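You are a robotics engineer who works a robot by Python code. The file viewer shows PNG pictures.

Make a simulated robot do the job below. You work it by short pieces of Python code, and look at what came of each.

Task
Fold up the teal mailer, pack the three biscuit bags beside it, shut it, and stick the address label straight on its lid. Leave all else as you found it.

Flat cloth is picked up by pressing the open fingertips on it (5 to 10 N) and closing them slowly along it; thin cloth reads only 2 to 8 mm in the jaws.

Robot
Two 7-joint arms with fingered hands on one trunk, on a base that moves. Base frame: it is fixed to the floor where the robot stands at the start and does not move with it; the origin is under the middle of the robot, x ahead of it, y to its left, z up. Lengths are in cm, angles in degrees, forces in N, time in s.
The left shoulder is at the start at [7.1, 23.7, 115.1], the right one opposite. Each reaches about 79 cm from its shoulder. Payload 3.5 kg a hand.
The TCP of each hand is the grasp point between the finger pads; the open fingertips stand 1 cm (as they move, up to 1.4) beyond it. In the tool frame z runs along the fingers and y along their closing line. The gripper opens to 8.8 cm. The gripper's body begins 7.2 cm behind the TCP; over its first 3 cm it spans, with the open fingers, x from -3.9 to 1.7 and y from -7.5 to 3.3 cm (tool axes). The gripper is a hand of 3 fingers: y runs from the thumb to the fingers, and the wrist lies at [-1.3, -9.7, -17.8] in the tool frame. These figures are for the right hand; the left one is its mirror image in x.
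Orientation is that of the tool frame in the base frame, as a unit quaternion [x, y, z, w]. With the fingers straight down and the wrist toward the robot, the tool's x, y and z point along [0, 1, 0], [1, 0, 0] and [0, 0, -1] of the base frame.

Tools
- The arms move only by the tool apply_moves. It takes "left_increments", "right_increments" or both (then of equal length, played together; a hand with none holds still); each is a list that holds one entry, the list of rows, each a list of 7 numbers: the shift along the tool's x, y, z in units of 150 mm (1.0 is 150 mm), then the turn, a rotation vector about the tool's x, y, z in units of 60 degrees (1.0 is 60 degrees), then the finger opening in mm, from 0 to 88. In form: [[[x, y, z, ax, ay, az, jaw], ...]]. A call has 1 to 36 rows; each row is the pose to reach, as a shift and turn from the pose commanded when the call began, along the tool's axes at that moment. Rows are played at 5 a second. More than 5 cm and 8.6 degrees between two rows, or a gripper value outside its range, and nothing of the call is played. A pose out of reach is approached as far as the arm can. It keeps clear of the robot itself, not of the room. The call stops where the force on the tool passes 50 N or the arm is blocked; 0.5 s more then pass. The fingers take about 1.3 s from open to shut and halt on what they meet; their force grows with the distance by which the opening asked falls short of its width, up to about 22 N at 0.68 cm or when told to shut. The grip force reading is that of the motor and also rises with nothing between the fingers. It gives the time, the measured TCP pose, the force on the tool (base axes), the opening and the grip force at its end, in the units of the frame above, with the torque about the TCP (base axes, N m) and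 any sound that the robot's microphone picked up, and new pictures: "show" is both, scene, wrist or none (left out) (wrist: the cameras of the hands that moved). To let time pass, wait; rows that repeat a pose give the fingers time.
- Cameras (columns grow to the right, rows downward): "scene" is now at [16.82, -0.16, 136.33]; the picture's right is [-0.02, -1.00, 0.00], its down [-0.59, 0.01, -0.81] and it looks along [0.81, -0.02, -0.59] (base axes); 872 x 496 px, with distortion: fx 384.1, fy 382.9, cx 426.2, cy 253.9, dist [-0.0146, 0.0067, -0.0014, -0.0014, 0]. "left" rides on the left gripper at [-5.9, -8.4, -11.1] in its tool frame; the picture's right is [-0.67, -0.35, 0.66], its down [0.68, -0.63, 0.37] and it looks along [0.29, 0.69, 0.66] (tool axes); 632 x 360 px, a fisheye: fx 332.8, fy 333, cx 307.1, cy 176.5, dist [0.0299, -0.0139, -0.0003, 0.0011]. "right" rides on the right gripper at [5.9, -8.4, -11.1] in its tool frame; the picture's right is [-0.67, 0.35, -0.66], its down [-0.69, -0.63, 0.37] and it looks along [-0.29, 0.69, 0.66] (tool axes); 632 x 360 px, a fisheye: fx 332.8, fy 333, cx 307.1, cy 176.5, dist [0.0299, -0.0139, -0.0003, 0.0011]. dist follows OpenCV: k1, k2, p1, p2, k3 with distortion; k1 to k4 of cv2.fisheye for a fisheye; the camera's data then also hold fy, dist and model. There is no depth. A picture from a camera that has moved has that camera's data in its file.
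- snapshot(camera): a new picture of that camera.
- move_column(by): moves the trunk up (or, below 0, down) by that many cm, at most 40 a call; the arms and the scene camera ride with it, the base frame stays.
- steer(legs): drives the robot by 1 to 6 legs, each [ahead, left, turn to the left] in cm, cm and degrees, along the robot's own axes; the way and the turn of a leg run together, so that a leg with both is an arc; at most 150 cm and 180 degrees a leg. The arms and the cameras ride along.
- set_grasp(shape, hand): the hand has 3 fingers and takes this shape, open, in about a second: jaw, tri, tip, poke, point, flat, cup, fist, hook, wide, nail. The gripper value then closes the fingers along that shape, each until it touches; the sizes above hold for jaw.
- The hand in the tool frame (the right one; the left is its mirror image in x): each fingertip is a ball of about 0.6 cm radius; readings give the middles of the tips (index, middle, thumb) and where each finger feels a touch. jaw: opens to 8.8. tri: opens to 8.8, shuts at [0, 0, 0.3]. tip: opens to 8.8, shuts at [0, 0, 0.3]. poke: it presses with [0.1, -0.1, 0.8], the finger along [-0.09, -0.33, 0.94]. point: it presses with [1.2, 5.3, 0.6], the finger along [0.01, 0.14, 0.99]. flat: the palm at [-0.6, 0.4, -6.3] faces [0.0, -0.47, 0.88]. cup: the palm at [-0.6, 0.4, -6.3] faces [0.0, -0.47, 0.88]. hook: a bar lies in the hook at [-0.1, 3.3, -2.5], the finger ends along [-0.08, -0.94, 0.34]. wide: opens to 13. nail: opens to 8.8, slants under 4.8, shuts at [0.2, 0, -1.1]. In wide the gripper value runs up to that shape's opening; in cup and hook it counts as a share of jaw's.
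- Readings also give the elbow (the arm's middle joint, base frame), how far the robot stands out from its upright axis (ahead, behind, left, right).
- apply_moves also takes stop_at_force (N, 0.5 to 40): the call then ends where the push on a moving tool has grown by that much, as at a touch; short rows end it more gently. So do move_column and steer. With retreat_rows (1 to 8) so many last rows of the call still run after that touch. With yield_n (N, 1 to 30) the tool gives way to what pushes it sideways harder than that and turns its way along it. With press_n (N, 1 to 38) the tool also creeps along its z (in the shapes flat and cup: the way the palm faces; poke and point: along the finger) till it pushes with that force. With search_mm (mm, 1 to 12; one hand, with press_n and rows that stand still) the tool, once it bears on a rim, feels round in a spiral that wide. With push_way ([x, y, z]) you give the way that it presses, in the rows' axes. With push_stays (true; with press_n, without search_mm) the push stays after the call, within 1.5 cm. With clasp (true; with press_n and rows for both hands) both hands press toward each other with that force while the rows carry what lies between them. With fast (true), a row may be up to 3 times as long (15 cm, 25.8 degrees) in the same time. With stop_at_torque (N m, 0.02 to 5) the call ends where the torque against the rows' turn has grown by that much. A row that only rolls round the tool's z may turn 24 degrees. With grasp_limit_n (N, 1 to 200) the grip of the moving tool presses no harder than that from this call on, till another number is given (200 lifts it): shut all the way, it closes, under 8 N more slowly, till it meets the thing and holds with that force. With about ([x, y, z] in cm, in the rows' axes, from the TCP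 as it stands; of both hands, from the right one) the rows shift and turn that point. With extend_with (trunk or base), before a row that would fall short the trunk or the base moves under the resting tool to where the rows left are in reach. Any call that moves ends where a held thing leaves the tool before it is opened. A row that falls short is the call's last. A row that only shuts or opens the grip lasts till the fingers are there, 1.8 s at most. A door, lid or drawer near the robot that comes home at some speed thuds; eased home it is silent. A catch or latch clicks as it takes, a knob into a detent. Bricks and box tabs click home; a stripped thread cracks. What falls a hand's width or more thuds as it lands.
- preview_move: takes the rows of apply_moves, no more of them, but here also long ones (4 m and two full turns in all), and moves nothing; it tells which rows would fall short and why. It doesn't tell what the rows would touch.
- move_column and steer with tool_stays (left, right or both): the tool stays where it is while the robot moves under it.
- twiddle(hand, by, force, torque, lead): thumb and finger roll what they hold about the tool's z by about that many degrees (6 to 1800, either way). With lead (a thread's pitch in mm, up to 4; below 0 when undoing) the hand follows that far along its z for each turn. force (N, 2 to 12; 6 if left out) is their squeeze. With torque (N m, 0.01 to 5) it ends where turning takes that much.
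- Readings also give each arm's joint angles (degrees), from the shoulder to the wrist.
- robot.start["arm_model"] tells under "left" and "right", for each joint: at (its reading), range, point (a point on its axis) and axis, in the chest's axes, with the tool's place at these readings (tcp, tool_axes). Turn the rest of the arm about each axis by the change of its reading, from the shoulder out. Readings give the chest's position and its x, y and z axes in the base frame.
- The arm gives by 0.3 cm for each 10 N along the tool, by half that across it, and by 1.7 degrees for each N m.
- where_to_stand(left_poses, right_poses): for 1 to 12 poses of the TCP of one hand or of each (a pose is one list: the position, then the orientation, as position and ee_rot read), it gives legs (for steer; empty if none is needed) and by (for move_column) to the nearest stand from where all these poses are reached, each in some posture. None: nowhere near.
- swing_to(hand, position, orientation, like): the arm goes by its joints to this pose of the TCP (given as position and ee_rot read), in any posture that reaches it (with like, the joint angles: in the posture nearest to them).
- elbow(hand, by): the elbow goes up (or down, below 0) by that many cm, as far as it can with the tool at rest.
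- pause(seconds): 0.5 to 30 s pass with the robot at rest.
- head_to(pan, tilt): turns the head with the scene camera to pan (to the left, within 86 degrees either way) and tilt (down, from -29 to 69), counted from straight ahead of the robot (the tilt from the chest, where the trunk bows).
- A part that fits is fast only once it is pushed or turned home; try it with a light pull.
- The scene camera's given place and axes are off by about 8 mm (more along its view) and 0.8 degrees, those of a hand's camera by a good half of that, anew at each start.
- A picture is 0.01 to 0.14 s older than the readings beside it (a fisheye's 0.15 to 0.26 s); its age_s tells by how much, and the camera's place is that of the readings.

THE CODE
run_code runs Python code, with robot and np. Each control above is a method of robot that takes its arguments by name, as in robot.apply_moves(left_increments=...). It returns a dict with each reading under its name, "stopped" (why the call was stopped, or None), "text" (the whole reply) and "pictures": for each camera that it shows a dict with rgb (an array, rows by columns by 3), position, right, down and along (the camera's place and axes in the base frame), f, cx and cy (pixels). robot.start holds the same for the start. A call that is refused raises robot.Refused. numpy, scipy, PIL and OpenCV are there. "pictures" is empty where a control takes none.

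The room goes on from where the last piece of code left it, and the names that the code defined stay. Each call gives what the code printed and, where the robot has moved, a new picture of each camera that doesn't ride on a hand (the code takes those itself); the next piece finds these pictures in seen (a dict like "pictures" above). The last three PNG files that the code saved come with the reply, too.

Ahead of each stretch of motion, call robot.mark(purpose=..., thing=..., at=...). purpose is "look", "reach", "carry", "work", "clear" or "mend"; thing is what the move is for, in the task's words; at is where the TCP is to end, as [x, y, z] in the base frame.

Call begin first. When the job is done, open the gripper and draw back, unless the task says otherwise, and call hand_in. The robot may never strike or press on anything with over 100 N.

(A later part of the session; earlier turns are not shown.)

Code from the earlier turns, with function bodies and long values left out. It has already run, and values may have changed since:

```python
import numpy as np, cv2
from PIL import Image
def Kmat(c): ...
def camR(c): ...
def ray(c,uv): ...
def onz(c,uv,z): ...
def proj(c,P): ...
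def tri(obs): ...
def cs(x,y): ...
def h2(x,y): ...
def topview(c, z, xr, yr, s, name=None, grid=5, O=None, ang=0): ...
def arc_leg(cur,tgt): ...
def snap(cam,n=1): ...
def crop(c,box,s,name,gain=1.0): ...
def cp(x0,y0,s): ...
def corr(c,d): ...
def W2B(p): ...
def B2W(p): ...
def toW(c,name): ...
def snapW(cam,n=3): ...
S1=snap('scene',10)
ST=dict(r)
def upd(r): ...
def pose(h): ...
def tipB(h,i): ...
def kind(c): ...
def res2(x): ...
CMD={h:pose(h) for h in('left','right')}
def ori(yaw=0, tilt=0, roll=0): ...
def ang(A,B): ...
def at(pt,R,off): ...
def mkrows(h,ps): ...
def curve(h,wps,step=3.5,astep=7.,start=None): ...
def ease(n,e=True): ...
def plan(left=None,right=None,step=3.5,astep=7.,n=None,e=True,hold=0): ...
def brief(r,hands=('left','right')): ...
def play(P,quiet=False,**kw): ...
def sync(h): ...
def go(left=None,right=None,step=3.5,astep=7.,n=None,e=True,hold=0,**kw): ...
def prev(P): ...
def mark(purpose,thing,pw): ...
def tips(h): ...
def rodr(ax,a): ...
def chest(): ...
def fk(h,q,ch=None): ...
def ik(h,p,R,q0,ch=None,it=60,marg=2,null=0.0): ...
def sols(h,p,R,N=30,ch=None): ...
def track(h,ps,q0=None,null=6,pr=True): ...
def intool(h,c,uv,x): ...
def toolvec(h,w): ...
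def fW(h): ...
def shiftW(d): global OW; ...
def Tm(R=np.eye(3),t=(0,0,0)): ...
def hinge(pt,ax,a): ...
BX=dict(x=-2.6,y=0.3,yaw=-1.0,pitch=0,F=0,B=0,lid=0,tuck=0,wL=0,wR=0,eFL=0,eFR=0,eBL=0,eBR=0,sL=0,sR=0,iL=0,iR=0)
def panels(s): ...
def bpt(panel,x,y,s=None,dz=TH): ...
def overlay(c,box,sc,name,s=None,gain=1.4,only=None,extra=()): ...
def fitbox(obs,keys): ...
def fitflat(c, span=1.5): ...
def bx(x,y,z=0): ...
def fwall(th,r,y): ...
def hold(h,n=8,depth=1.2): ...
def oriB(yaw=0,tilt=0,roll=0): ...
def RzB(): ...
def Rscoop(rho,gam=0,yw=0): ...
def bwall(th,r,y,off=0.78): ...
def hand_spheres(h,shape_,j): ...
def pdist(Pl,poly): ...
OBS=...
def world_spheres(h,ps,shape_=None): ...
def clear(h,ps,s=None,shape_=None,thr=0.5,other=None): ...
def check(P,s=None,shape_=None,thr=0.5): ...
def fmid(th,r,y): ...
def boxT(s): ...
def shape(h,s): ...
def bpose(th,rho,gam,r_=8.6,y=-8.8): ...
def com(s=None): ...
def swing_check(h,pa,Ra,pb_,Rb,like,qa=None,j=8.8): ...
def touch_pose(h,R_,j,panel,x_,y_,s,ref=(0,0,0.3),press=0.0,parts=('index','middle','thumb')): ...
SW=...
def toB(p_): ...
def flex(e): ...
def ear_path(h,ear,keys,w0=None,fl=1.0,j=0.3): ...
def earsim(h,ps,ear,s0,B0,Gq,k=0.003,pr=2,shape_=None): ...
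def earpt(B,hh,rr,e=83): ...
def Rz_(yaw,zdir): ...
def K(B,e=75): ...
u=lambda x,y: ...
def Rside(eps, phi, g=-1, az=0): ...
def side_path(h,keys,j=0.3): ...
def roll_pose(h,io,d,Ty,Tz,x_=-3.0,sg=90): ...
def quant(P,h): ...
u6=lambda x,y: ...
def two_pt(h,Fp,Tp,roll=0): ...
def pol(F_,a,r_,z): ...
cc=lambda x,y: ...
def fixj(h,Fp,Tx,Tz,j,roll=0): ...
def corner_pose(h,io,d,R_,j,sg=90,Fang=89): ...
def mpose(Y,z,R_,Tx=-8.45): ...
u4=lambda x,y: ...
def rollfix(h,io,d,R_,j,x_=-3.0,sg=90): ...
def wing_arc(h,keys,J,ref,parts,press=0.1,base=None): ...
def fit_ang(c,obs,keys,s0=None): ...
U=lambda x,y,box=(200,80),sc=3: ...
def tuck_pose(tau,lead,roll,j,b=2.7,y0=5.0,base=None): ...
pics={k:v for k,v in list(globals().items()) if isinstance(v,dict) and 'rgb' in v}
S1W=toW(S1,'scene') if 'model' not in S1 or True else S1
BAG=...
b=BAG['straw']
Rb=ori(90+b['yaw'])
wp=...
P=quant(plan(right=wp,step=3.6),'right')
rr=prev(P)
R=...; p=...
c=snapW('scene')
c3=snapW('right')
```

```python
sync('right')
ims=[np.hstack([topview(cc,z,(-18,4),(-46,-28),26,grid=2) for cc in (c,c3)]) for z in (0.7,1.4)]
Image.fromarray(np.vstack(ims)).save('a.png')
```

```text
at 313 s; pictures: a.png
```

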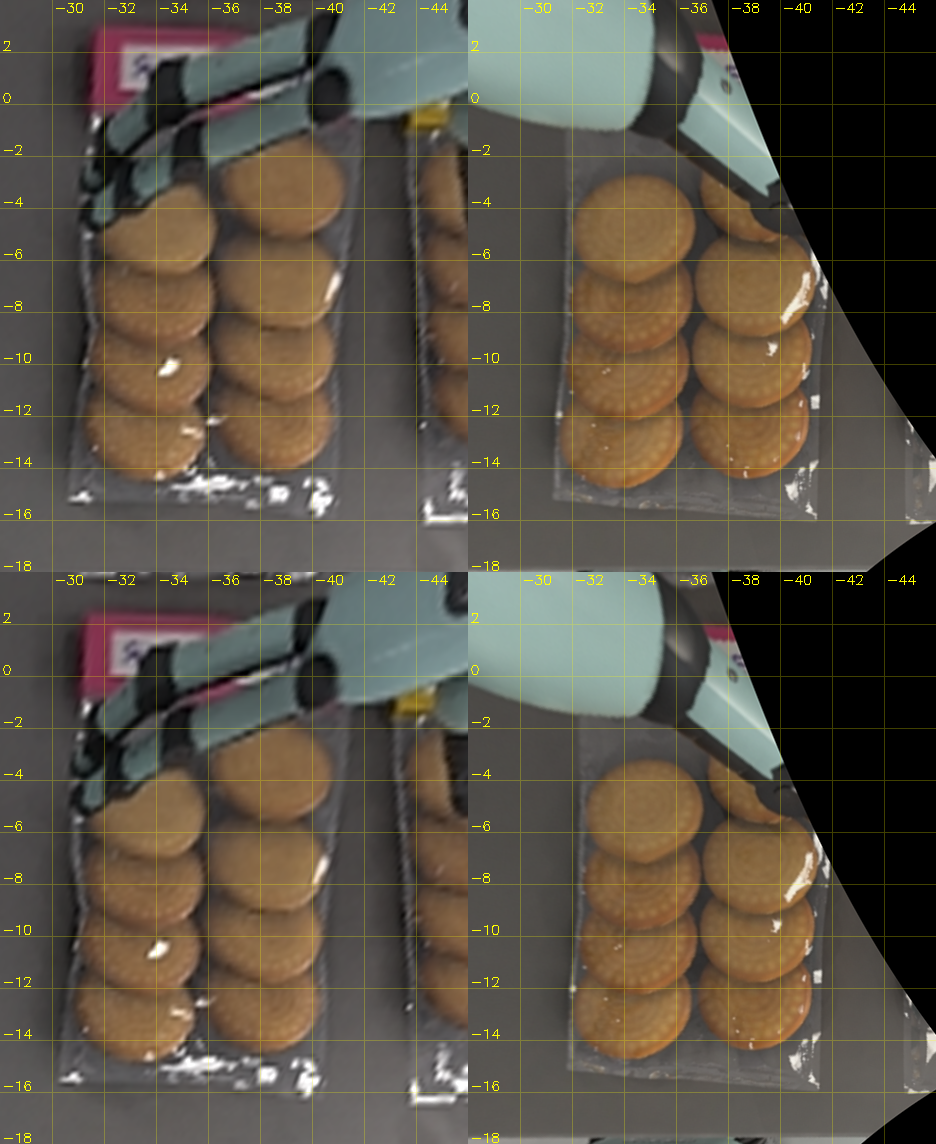

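```python
Rb=ori(87.3,0.8); pg=np.array([-7.85,-36.25,0.62])
mark('reach','strawberry biscuit bag',pg)
r=go(right=[(pg+[0,0,1.6],Rb,11.8),(pg,Rb,11.8)],step=1.3,stop_at_force=5)
print(tips('right').round(2))
if not r['stopped']:
    r=play({'right':[(pg,Rb,8.5)]},grasp_limit_n=8)
    p,R=pose('right'); print(((tips('right')-p)@R).round(2)); print(tips('right').round(2))
c=snapW('scene'); crop(c,(540,190,780,360),4,'a.png')
c3=snapW('right'); crop(c3,(0,0,632,360),2,'b.png')
```

```text
t 315.2 stopped: None
  right W [ -7.99 -36.27   0.53] err [-0.14 -0.02 -0.09] 0.3 F [ 0.6  1.5 -1.3] T [0.01 0.   0.01] open 11.73 grip 0.1 q [42, 60, -40, 70, 134, -86, -62]
   right joints allow a turn about the tool's z of : [50.0, -170.0]
   stops so far : 1, the hardest at 51 N
[[ -8.21 -29.79   1.32]
 [ -6.8  -29.84   1.25]
 [ -8.4  -42.93   1.34]]
t 316.5 stopped: None
  right W [ -8.06 -36.27   0.75] err [-0.21 -0.02  0.13] 0.5 F [0.5 0.1 5.8] T [-0.24  0.01 -0.05] open 9.12 grip 7.5 q [42, 60, -40, 70, 134, -86, -62]
   left_mean force : [-0.06, -0.22, -0.1]
   right_mean force : [0.02, 0.46, 3.34]
   right_touch : [[0.55, 4.98, -0.1], [-0.9, 5.06, 0.25], [-0.03, -5.36, -0.12]]
   right joints allow a turn about the tool's z of : [50.0, -170.0]
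   stops so far : 1, the hardest at 51 N
[[ 0.51  5.44  0.01]
 [-0.94  5.5   0.06]
 [-0.14 -5.8  -0.27]]
[[ -8.32 -30.81   0.81]
 [ -6.87 -30.82   0.77]
 [ -8.18 -42.07   0.94]]
at 317 s; pictures: scene, a.png, b.png
```

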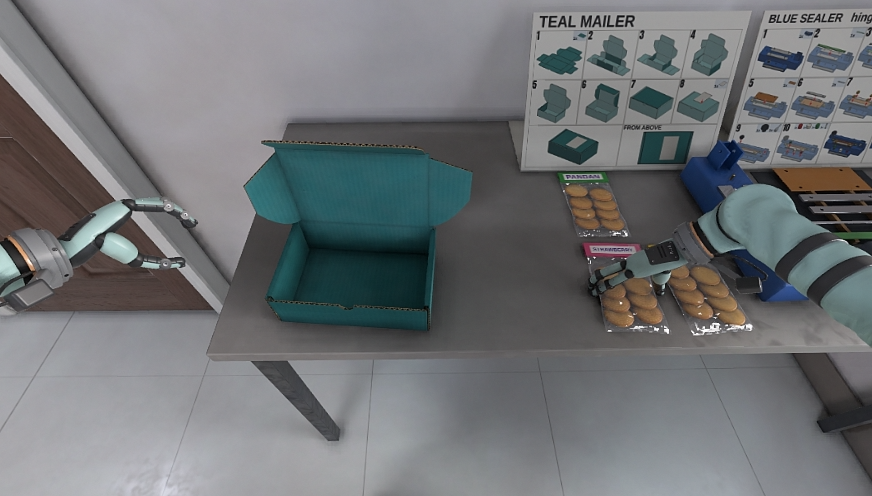

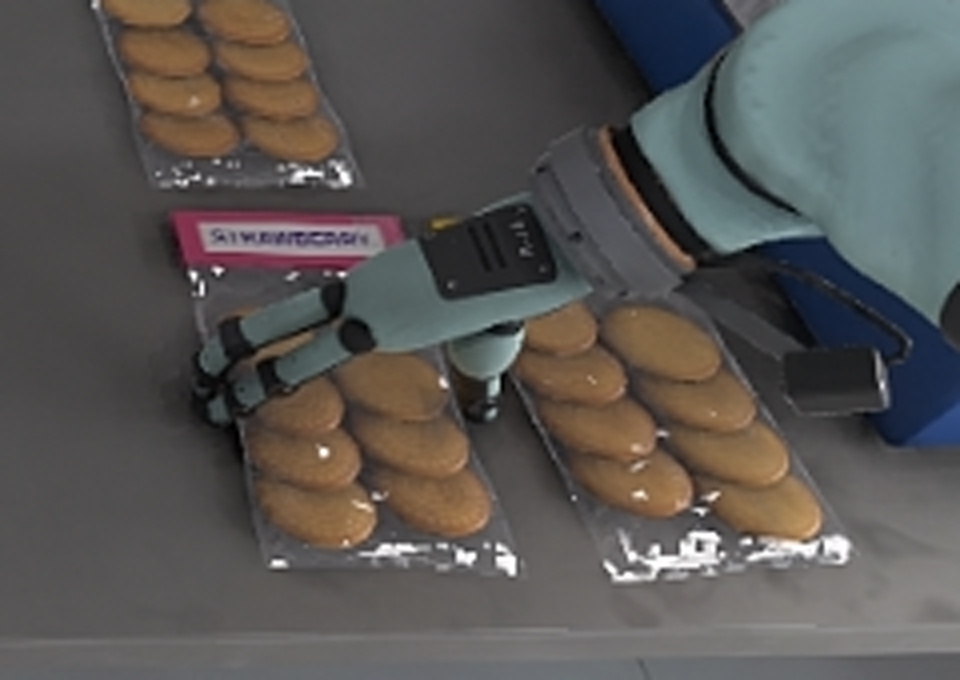

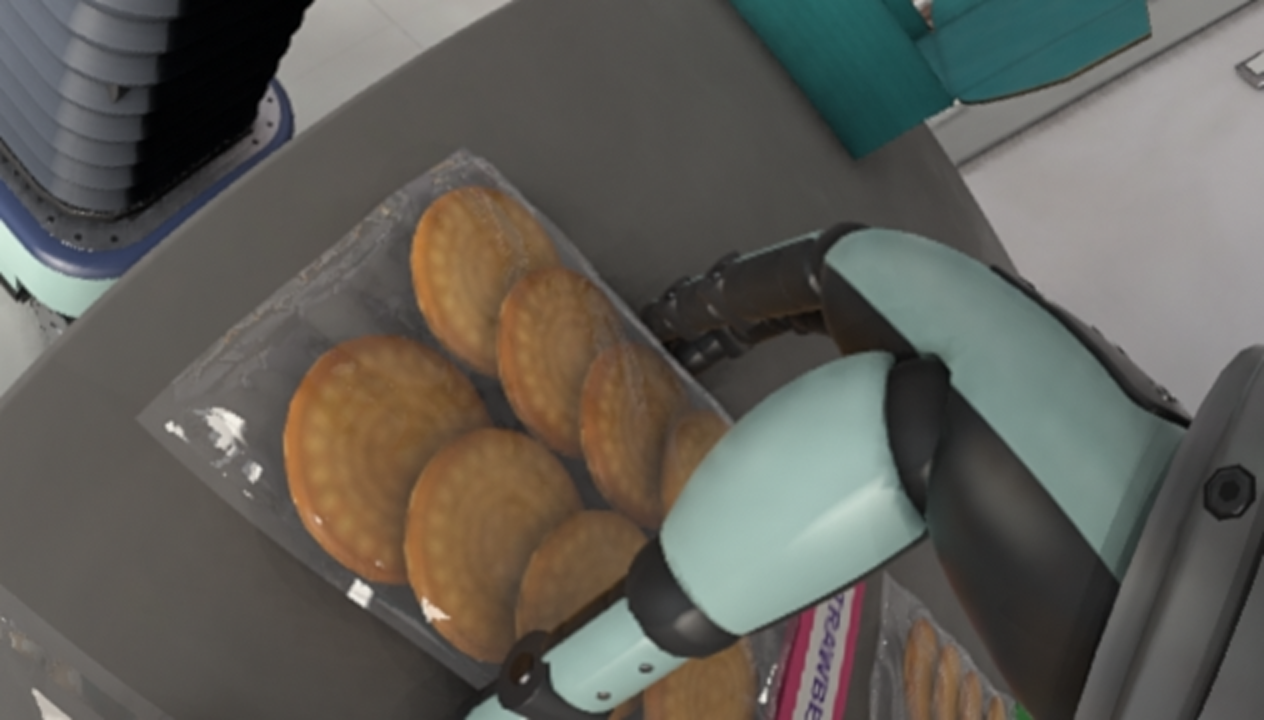

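```python
def carry_path(pg,Rb,j,zt=10.3):
    y0=np.degrees(np.arctan2(Rb[1,1],Rb[0,1])); y1=BX['yaw']
    e=bx(-0.9,1.2,zt)
    return [(pg+[0,0,3.0],Rb,j),(np.array([min(pg[0],-7)*0.6+pg[0]*0.4,pg[1]+4,8.0]),ori(y0-22),j),(np.array([-8.6,-22,10.3]),ori(y1+22),j),(np.array([-8.6,-9,10.5]),ori(y1+3),j),(e,oriB(0,0.8),j)]
wp=carry_path(pg,Rb,8.5)
mark('carry','strawberry biscuit bag',wp[0][0])
r=go(right=wp[:1],step=1.2)
c3=snapW('right'); crop(c3,(0,0,632,360),2,'b.png')
ok=all(t is not None for t in ST.get('right_touch',[None]))
P=plan(right=wp[1:],step=3.5); Pc={'right':[(a_,b_,10.2) for a_,b_,_ in P['right']]}; check(Pc,thr=0.8); rr=prev(P); print(ok)
c=snapW('scene'); crop(c,(540,190,780,360),4,'a.png')
```

```text
t 317.9 stopped: stopped in row 4 (right hand): the held thing left the tool; the commanded pose is now the measured one
  right W [ -8.12 -36.32   2.93] err [-0.27 -0.07 -0.69] 0.2 F [-0.2 -0.2  0.2] T [0.02 0.01 0.01] open 8.18 grip 0.1 q [43, 63, -40, 73, 136, -87, -59]
   right joints allow a turn about the tool's z of : [170.0, -180.0]
   stops so far : 1, the hardest at 51 N
   stopped in row 4 (right hand) : the held thing left the tool; the commanded pose is now the measured one
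right 21 rows; near: {}
every row is in reach
right fingertips at the last pose, as now bent (base frame): [[93.7, 54.3, 87.9], [93.5, 52.9, 88.0], [85.0, 57.7, 88.0]]
True
at 318 s; pictures: scene, b.png, a.png
```

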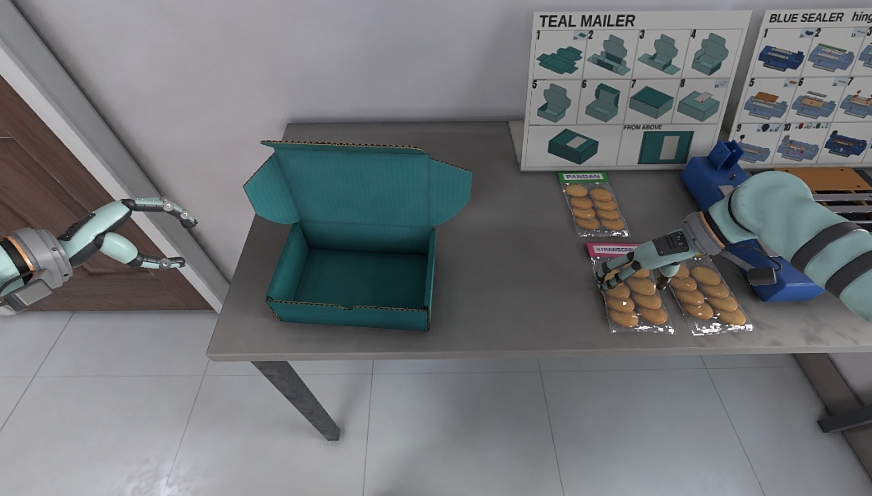

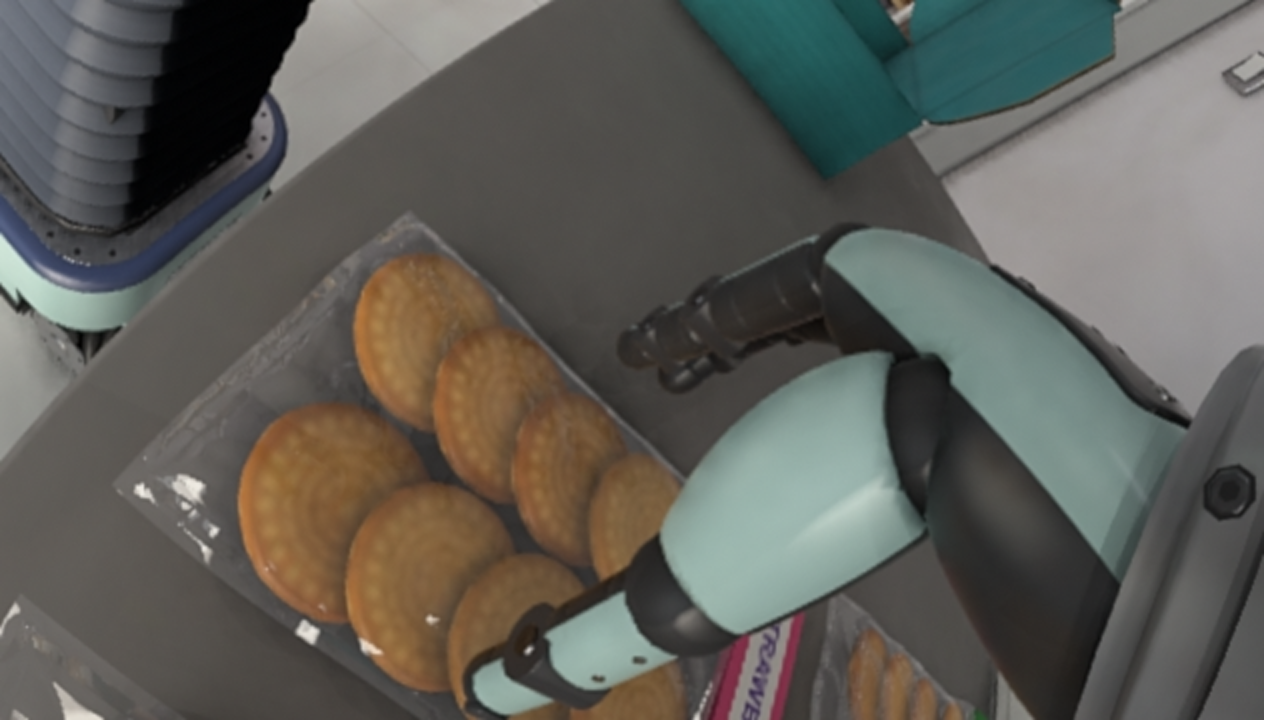

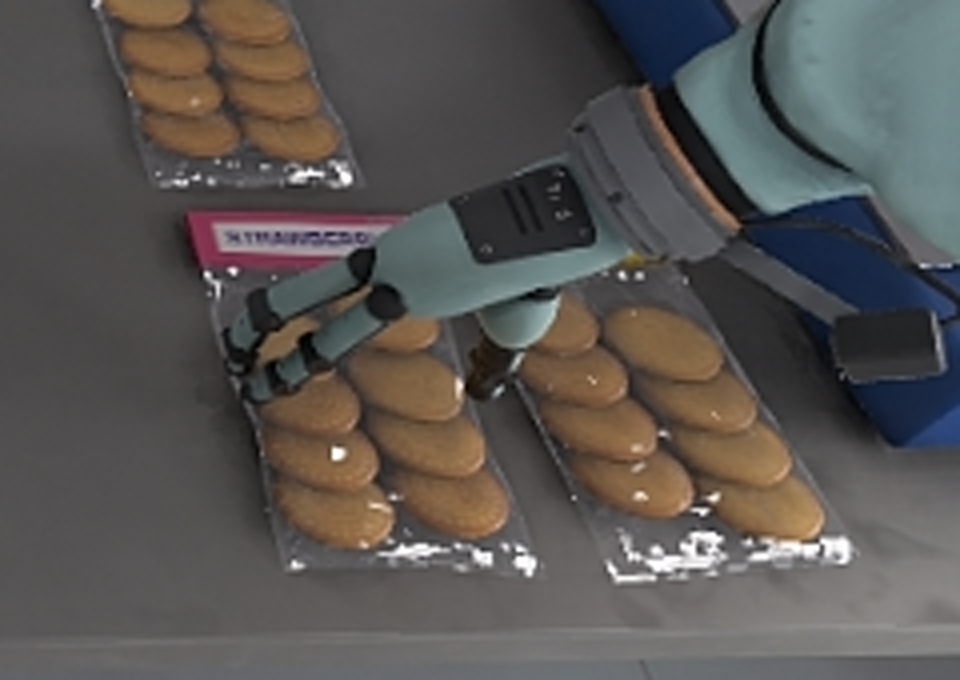

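```python
ims=[np.hstack([topview(cc,z,(-20,0),(-47,-29),26,grid=2) for cc in (c,c3)]) for z in (0.0,0.8)]
Image.fromarray(np.vstack(ims)).save('a.png')
im=np.array(Image.fromarray(c3['rgb']).resize((1264,720),Image.BICUBIC))
for t in tips('right'):
    u=np.ravel(proj(c3,t))*2+0.5; cv2.circle(im,(int(u[0]),int(u[1])),4,(255,0,0),-1)
Image.fromarray(im).save('b.png'); print(tips('right').round(2))
o=[(c3,((408)/2-.25,(213)/2-.25)),(c,(540+288/4-.4,190+573/4-.4))]
print(tri(o))
o=[(c3,((114)/2-.25,(486)/2-.25)),(c,(540+547/4-.4,190+577/4-.4))]
print(tri(o))
```

```text
[[ -8.35 -31.81   2.65]
 [ -6.96 -31.49   2.71]
 [ -8.36 -41.04   2.72]]
(array([-15.23345787, -31.80633638,   0.1884721 ]), [array([-0.2, -0.1]), array([-0. , -0.1])])
(array([-15.82259859, -42.04720481,   0.38866835]), [array([4.1, 0.6]), array([0.9, 0.8])])
at 318 s; pictures: a.png, b.png
```

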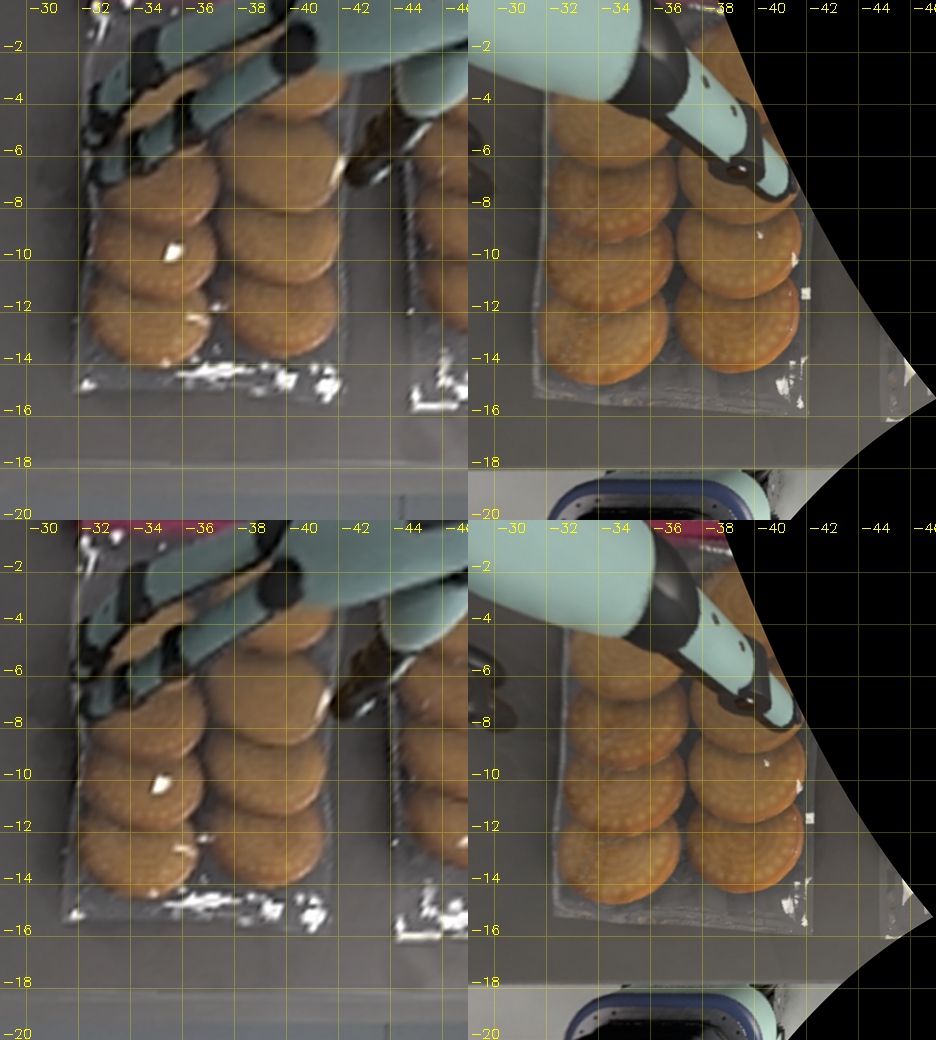

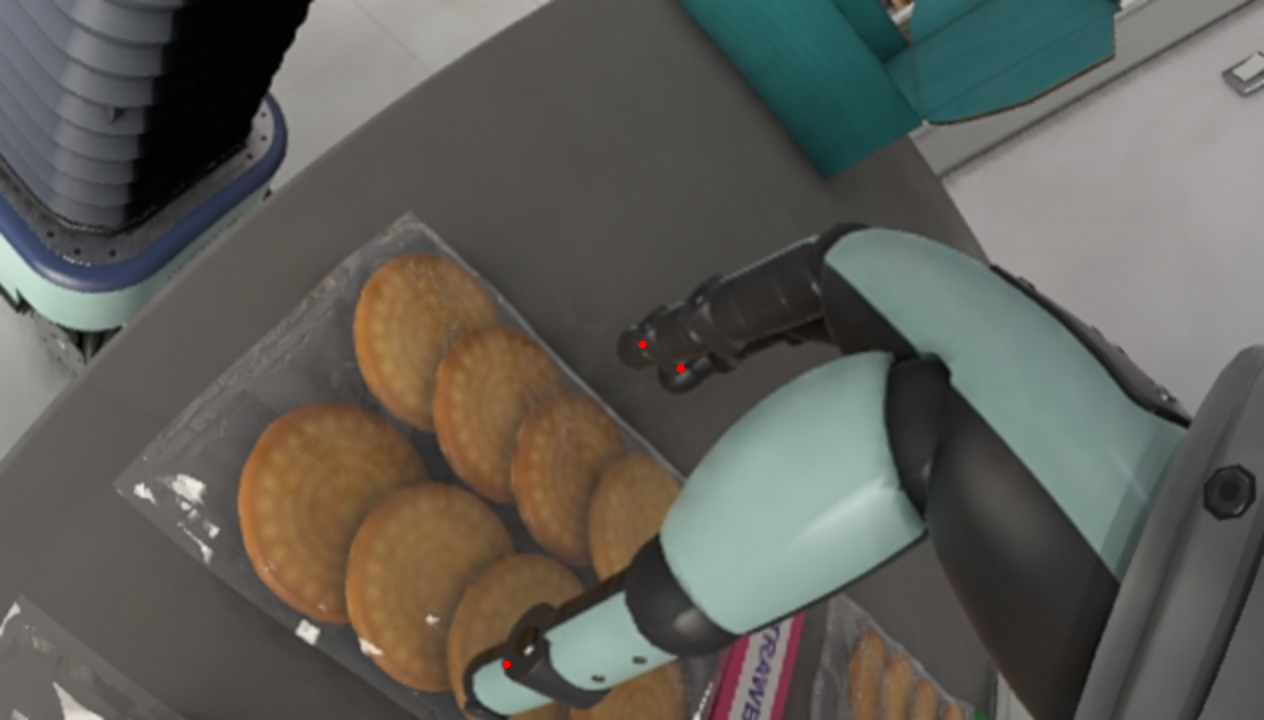

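```python
sync('right'); Rb=ori(87.3,1.8); pg=np.array([-7.85,-37.05,0.1])
mark('mend','strawberry biscuit bag',pg)
r=go(right=[(pg+[0,0,2.6],Rb,10.8)],n=2,quiet=True)
r=go(right=[(pg+[0,0,0.9],Rb,10.8),(pg+[0,0,-0.3],Rb,10.8)],step=0.45,e=False,stop_at_force=2.5)
print(tips('right').round(2)); print(ST.get('right_touch'))
```

```text
t 321.0 stopped: stopped in row 7 (right hand): the force on the tool changed by as much as was asked; the commanded pose now lies on the row's line, as far along as the tool got
  right W [ -7.76 -37.07   0.25] err [ 0.09 -0.02  0.45] 0.4 F [-0.2 -0.4  0.7] T [-0.06 -0.03  0.04] open 10.89 grip 0.0 q [42, 59, -39, 66, 135, -88, -64]
   right_touch : [None, None, [-0.05, -6.09, 0.01]]
   right joints allow a turn about the tool's z of : [60.0, -170.0]
   stops so far : 1, the hardest at 51 N
   stopped in row 7 (right hand) : the force on the tool changed by as much as was asked; the commanded pose now lies on the row's line, as far along as the tool got
[[ -7.91 -31.07   0.8 ]
 [ -6.62 -31.14   0.62]
 [ -8.07 -43.26   0.47]]
[None, None, [-0.05, -6.09, 0.01]]
at 321 s; pictures: scene
```

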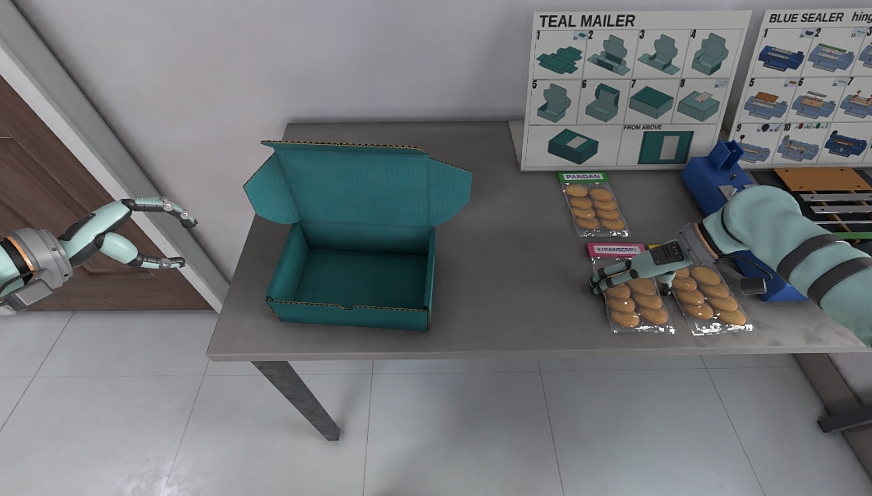

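```python
p,R=CMD['right']
mark('work','strawberry biscuit bag',p)
r=play({'right':[(p,R,7.5)]*2},grasp_limit_n=12,press_n=2.5)
pp,RR=pose('right'); print(((tips('right')-pp)@RR).round(2)); print(tips('right').round(2))
c3=snapW('right'); crop(c3,(0,0,632,360),2,'a.png')
if r.get('right_touch') and all(t is not None for t in r['right_touch']):
    p,R=CMD['right']
    mark('carry','strawberry biscuit bag',p+[0,0,2.5])
    r=go(right=[(p+[0,0,2.5],R,7.5)],step=0.8)
    pp,RR=pose('right'); print(((tips('right')-pp)@RR).round(2)); print(tips('right').round(2))
    c3=snapW('right'); crop(c3,(0,0,632,360),2,'b.png')
c=snapW('scene'); crop(c,(540,190,780,360),4,'c.png')
```

```text
t 322.3 stopped: None
  right W [ -7.8  -37.07   0.5 ] err [-0.04  0.01  0.25] 0.3 F [ 0.6 -0.1  4.6] T [-0.03 -0.   -0.03] open 10.0 grip 12.0 q [42, 59, -39, 66, 136, -88, -64]
   left_mean force : [0.12, 0.3, -0.28]
   right_mean force : [-0.13, -0.69, 3.13]
   right_touch : [[0.47, 5.17, -0.04], [-0.9, 5.25, 0.09], [0.05, -5.32, -0.31]]
   right joints allow a turn about the tool's z of : [60.0, -170.0]
   stops so far : 1, the hardest at 51 N
[[ 0.5   5.49 -0.06]
 [-0.93  5.62  0.03]
 [ 0.04 -5.6  -0.28]]
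[[ -8.03 -31.57   0.73]
 [ -6.6  -31.5    0.65]
 [ -8.12 -42.67   0.6 ]]
t 323.7 stopped: None
  right W [ -7.85 -37.19   2.94] err [-0.04 -0.13  0.08] 0.3 F [-0.2 -0.2 -0.6] T [ 0.01 -0.02 -0.01] open 10.01 grip 12.2 q [43, 62, -39, 70, 137, -89, -61]
   right_touch : [[0.5, 5.11, -0.01], [-0.93, 5.24, 0.05], [-0.04, -5.14, -0.39]]
   right joints allow a turn about the tool's z of : [60.0, -180.0]
   stops so far : 1, the hardest at 51 N
[[ 0.5   5.49 -0.06]
 [-0.93  5.62  0.03]
 [ 0.04 -5.6  -0.28]]
[[ -8.11 -31.69   3.17]
 [ -6.67 -31.62   3.09]
 [ -8.15 -42.79   3.05]]
at 324 s; pictures: scene, a.png, b.png, c.png
```

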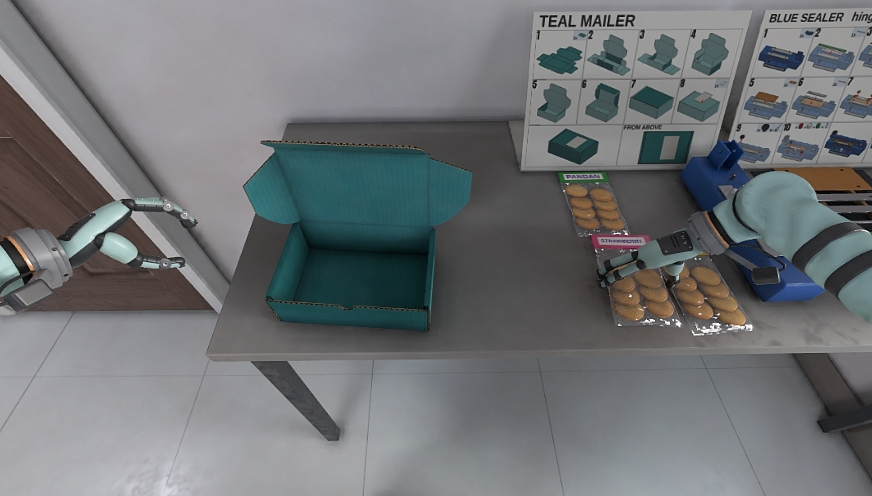

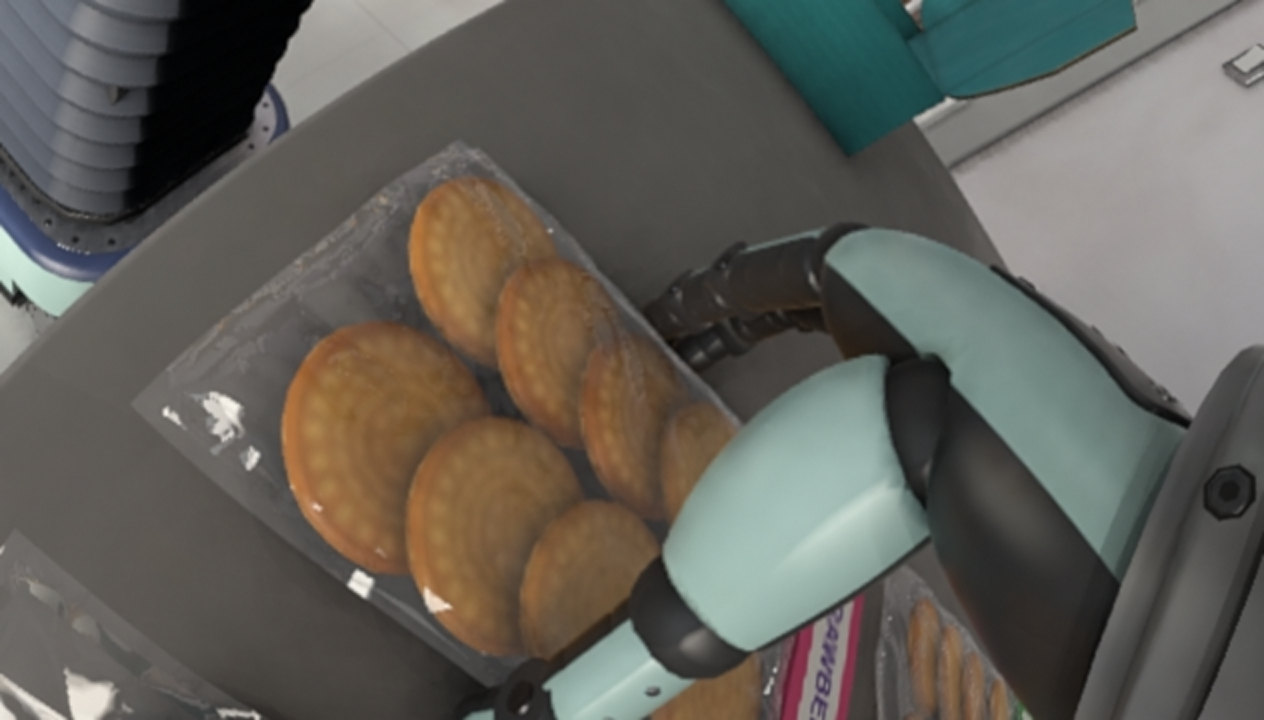

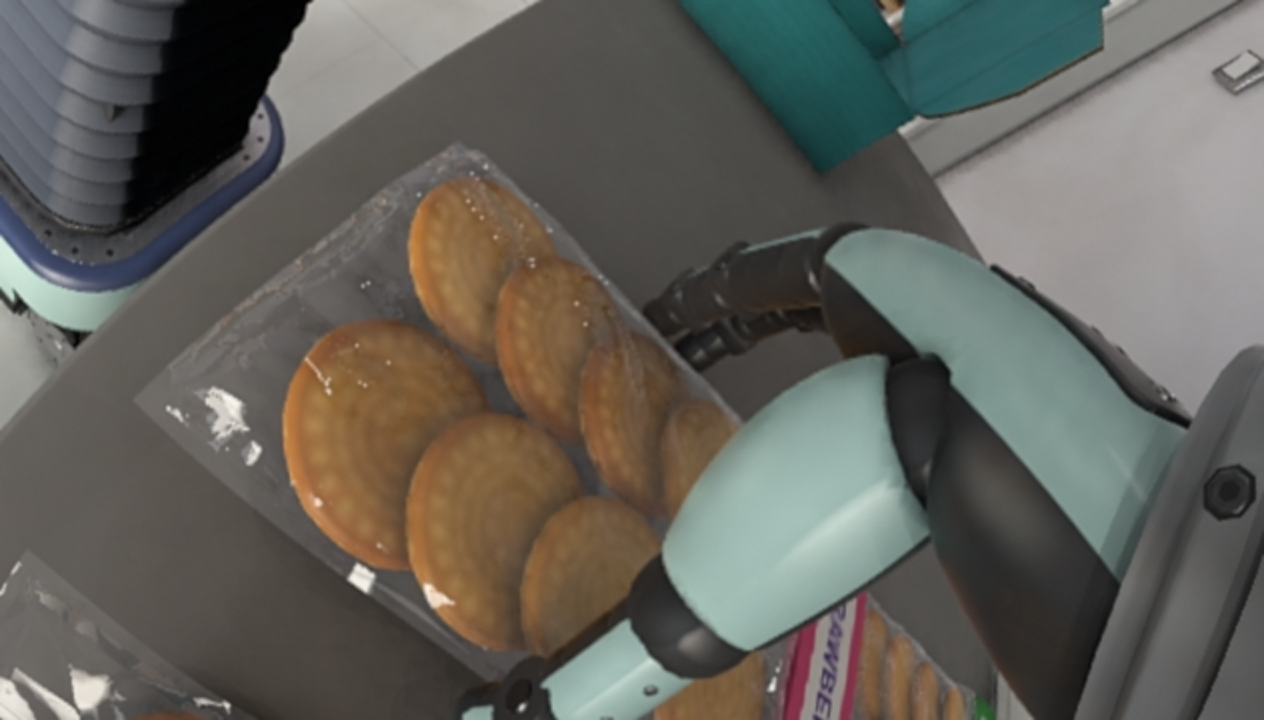

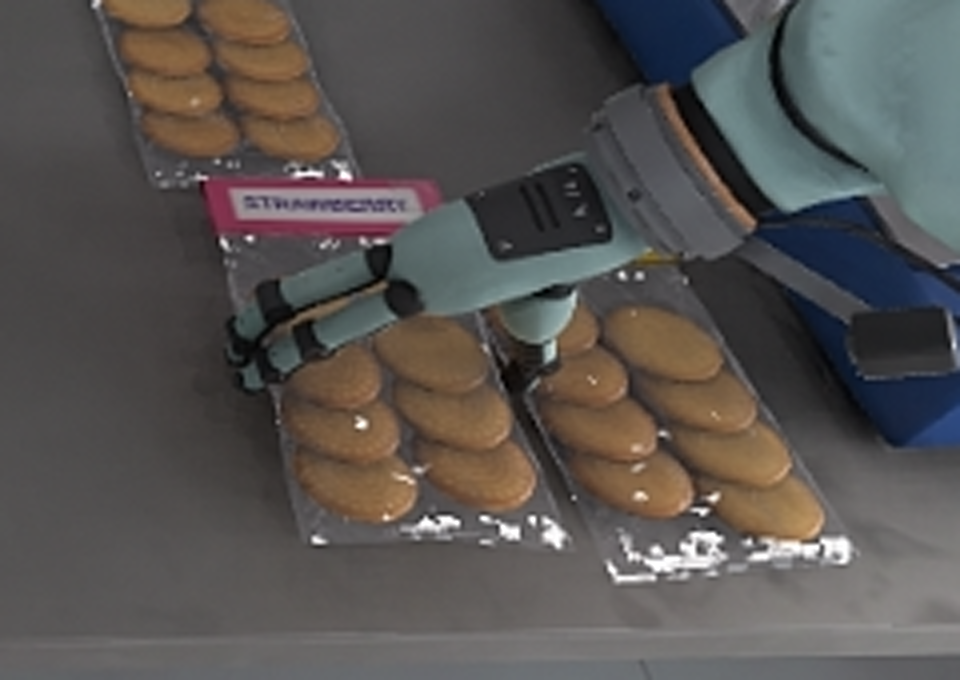

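```python
def carry_path(pg,y0,j,zt=10.0,t=1.8):
    y1=BX['yaw']; e=bx(-0.6,1.2,zt)
    return [(np.array([min(pg[0],-7)*0.6+pg[0]*0.4,pg[1]+4,7.0]),ori(y0-22,t),j),(np.array([-8.6,-22,10.0]),ori(y1+22,t),j),(np.array([-8.6,-9,10.5]),ori(y1+3,t),j),(e,oriB(0,t),j)]
wp=carry_path(pose('right')[0],87.3,7.5)
P=plan(right=wp,step=3.2,astep=6.5); Pc={'right':[(a_,b_,10.2) for a_,b_,_ in P['right']]}; check(Pc,thr=0.8); rr=prev(P)
if 'every row is in reach' in rr['text']:
    mark('carry','strawberry biscuit bag',wp[-1][0])
    r=play(P)
    print([toB(t).round(2) for t in tips('right')])
c=snapW('scene'); overlay(c,(220,100,520,360),3,'a.png',BX)
c3=snapW('right'); overlay(c3,(0,0,632,360),2,'b.png',BX)
```

```text
right 22 rows; near: {'middle-straw': [0.8, 0, 0], 'thumb-lemon': [0.7, 0, 0]}
every row is in reach
right fingertips at the last pose, as now bent (base frame): [[94.8, 53.9, 88.1], [94.3, 52.6, 88.0], [84.4, 58.0, 87.9]]
t 326.8 stopped: stopped in row 14 (right hand): the held thing left the tool; the commanded pose is now the measured one
  right W [ -8.59 -20.09  10.21] err [ -2.56 -30.51   0.21] 18.5 F [0.5 0.3 0.3] T [ 0.01 -0.01  0.02] open 7.61 grip 12.1 q [48, 60, -48, 122, 62, -83, 79]
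   right joints allow a turn about the tool's z of : [60.0, -290.0]
   stops so far : 1, the hardest at 51 N
   stopped in row 14 (right hand) : the held thing left the tool; the commanded pose is now the measured one
[array([  3.42, -27.64,   9.93]), array([  3.9 , -28.89,   9.99]), array([ -4.9 , -30.96,   9.87])]
at 327 s; pictures: scene, a.png, b.png
```

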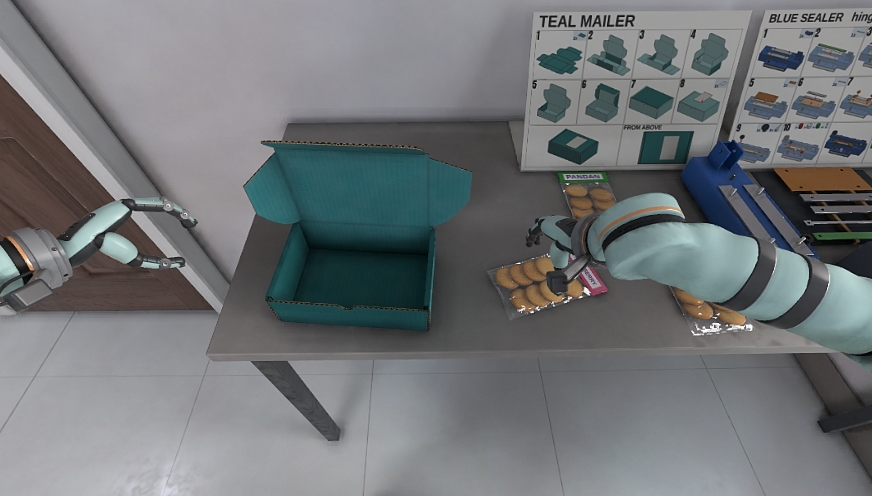

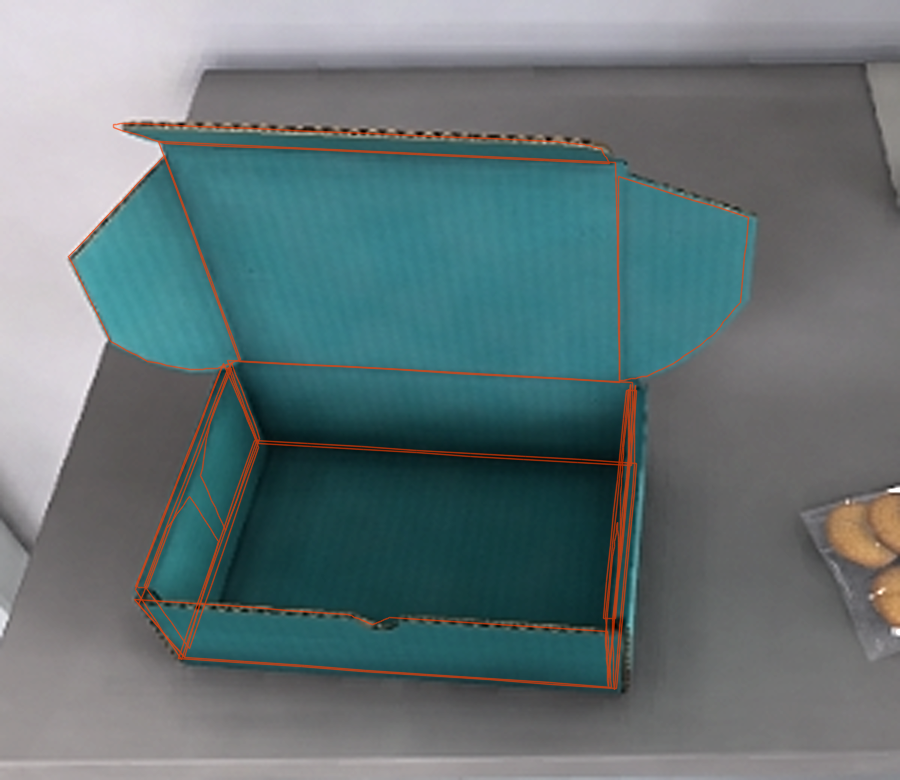

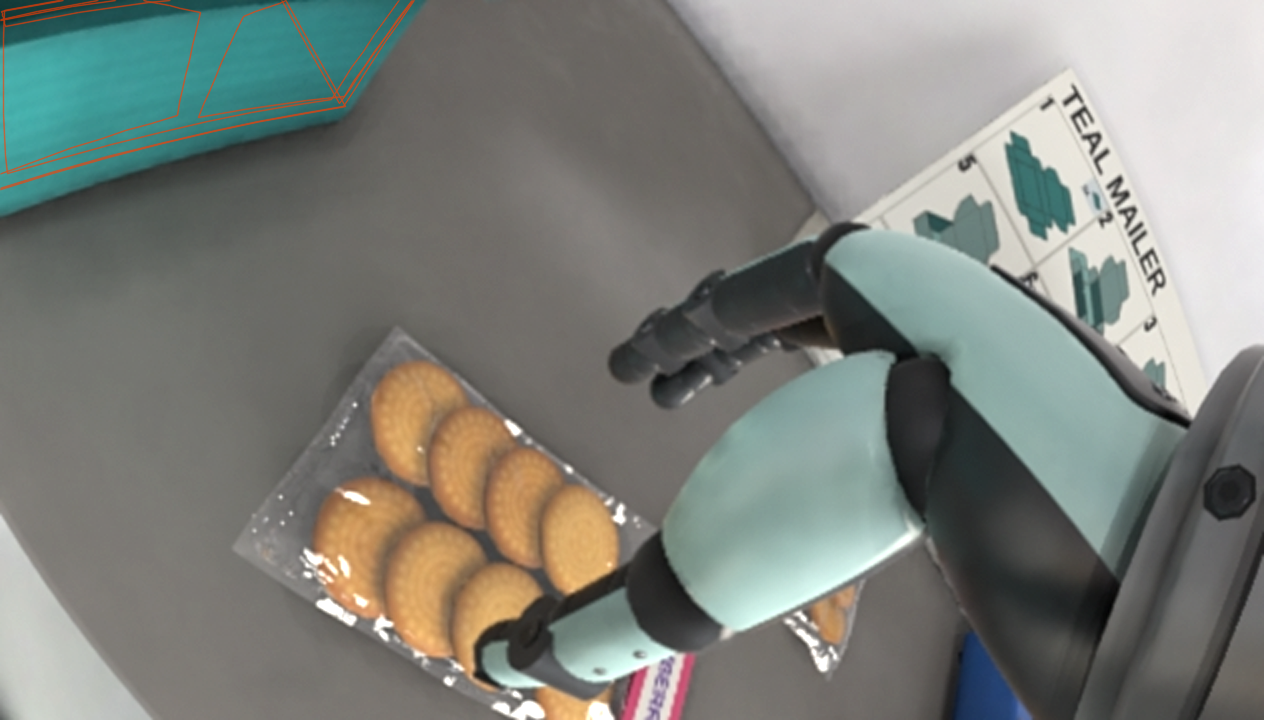

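```python
print(r['text'])
sync('right')
ims=[np.hstack([topview(cc,z,(-18,4),(-35,-9),22,grid=2) for cc in (c,c3)]) for z in (0.6,)]
Image.fromarray(np.vstack(ims)).save('a.png')
crop(c3,(100,150,360,360),5,'b.png'); crop(c,(470,240,630,335),7,'c.png')
U=lambda x,y,box=(220,100),sc=3:(box[0]+x/sc-0.5,box[1]+y/sc-0.5)
sfit=fit_ang(c,[(U(757,216),'wR',27.1,-17.3,0.12),(U(70,258),'wL',27.1,17.3,0.12),(U(626,162),'lid',30,-10.9,0.12),(U(163,144),'lid',30,10.9,0.12),(U(628,691),'base',-7.65,-12.1,0.0),(U(182,660),'base',-7.65,12.1,0.0),(U(108,341),'wL',21.5,17.3,0.12)],['x','y','yaw','lid','wL'])
```

```text
t: 326.8
left_position: [91.46, 74.48, 96.54]
left_ee_rot: [0.817, 0.462, -0.153, 0.309]
left_force: [0.4, -0.3, 0.2]
left_ft_torque: [0.0, 0.0, 0.02]
left_opening: 3.98
left_gripper_force: 0.0
left_shape: wide
left_fingertips: [[-0.49, 2.64, 0.33], [0.89, 2.51, 0.37], [0.05, -2.62, 0.25]]
left_joint angles: [20.4, 102.7, -38.4, 119.6, 54.1, 8.4, 63.9]
left_elbow: [64.7, 107.99, 120.27]
right_position: [77.29, 27.67, 88.16]
right_ee_rot: [0.741, 0.671, 0.013, 0.012]
right_force: [0.6, 0.1, 0.3]
right_ft_torque: [0.01, -0.01, 0.02]
right_opening: 7.61
right_gripper_force: 12.1
right_shape: wide
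right_fingertips: [[0.46, 4.22, 0.43], [-0.88, 4.28, 0.37], [-0.05, -4.72, 0.17]]
right_joint angles: [48.4, 60.2, -48.1, 121.7, 62.4, -83.2, 79.1]
right_elbow: [44.86, 9.62, 104.57]
right joints allow a turn about the tool's z of: [60.0, -290.0]
trunk travel left (down, up): [-22.8, 22.7]
robot x, y, heading: [37.29, 60.47, -19.8]
stands out: [55.1, 26.3, 60.4, 53.1]
chest position: [38.35, 60.36, 115.06]
chest axes: [[0.933, -0.3323, -0.1381], [0.3356, 0.942, 0.0008], [0.1299, -0.0471, 0.9904]]
head pan, tilt: [0.0, 45.1]
stops so far: 1, the hardest at 51 N
stopped in row 14 (right hand): the held thing left the tool; the commanded pose is now the measured one
{'x': np.float64(-5.6), 'y': np.float64(8.8), 'yaw': np.float64(-4.7), 'lid': np.float64(1.8), 'wL': np.float64(52.2)} [-0.4  0.3 -0.5 -0.3 -1.   0.2  0.6  0.1 -0.5 -0.2  1.1  0.6  0.9 -0.1]
at 327 s; pictures: a.png, b.png, c.png
```

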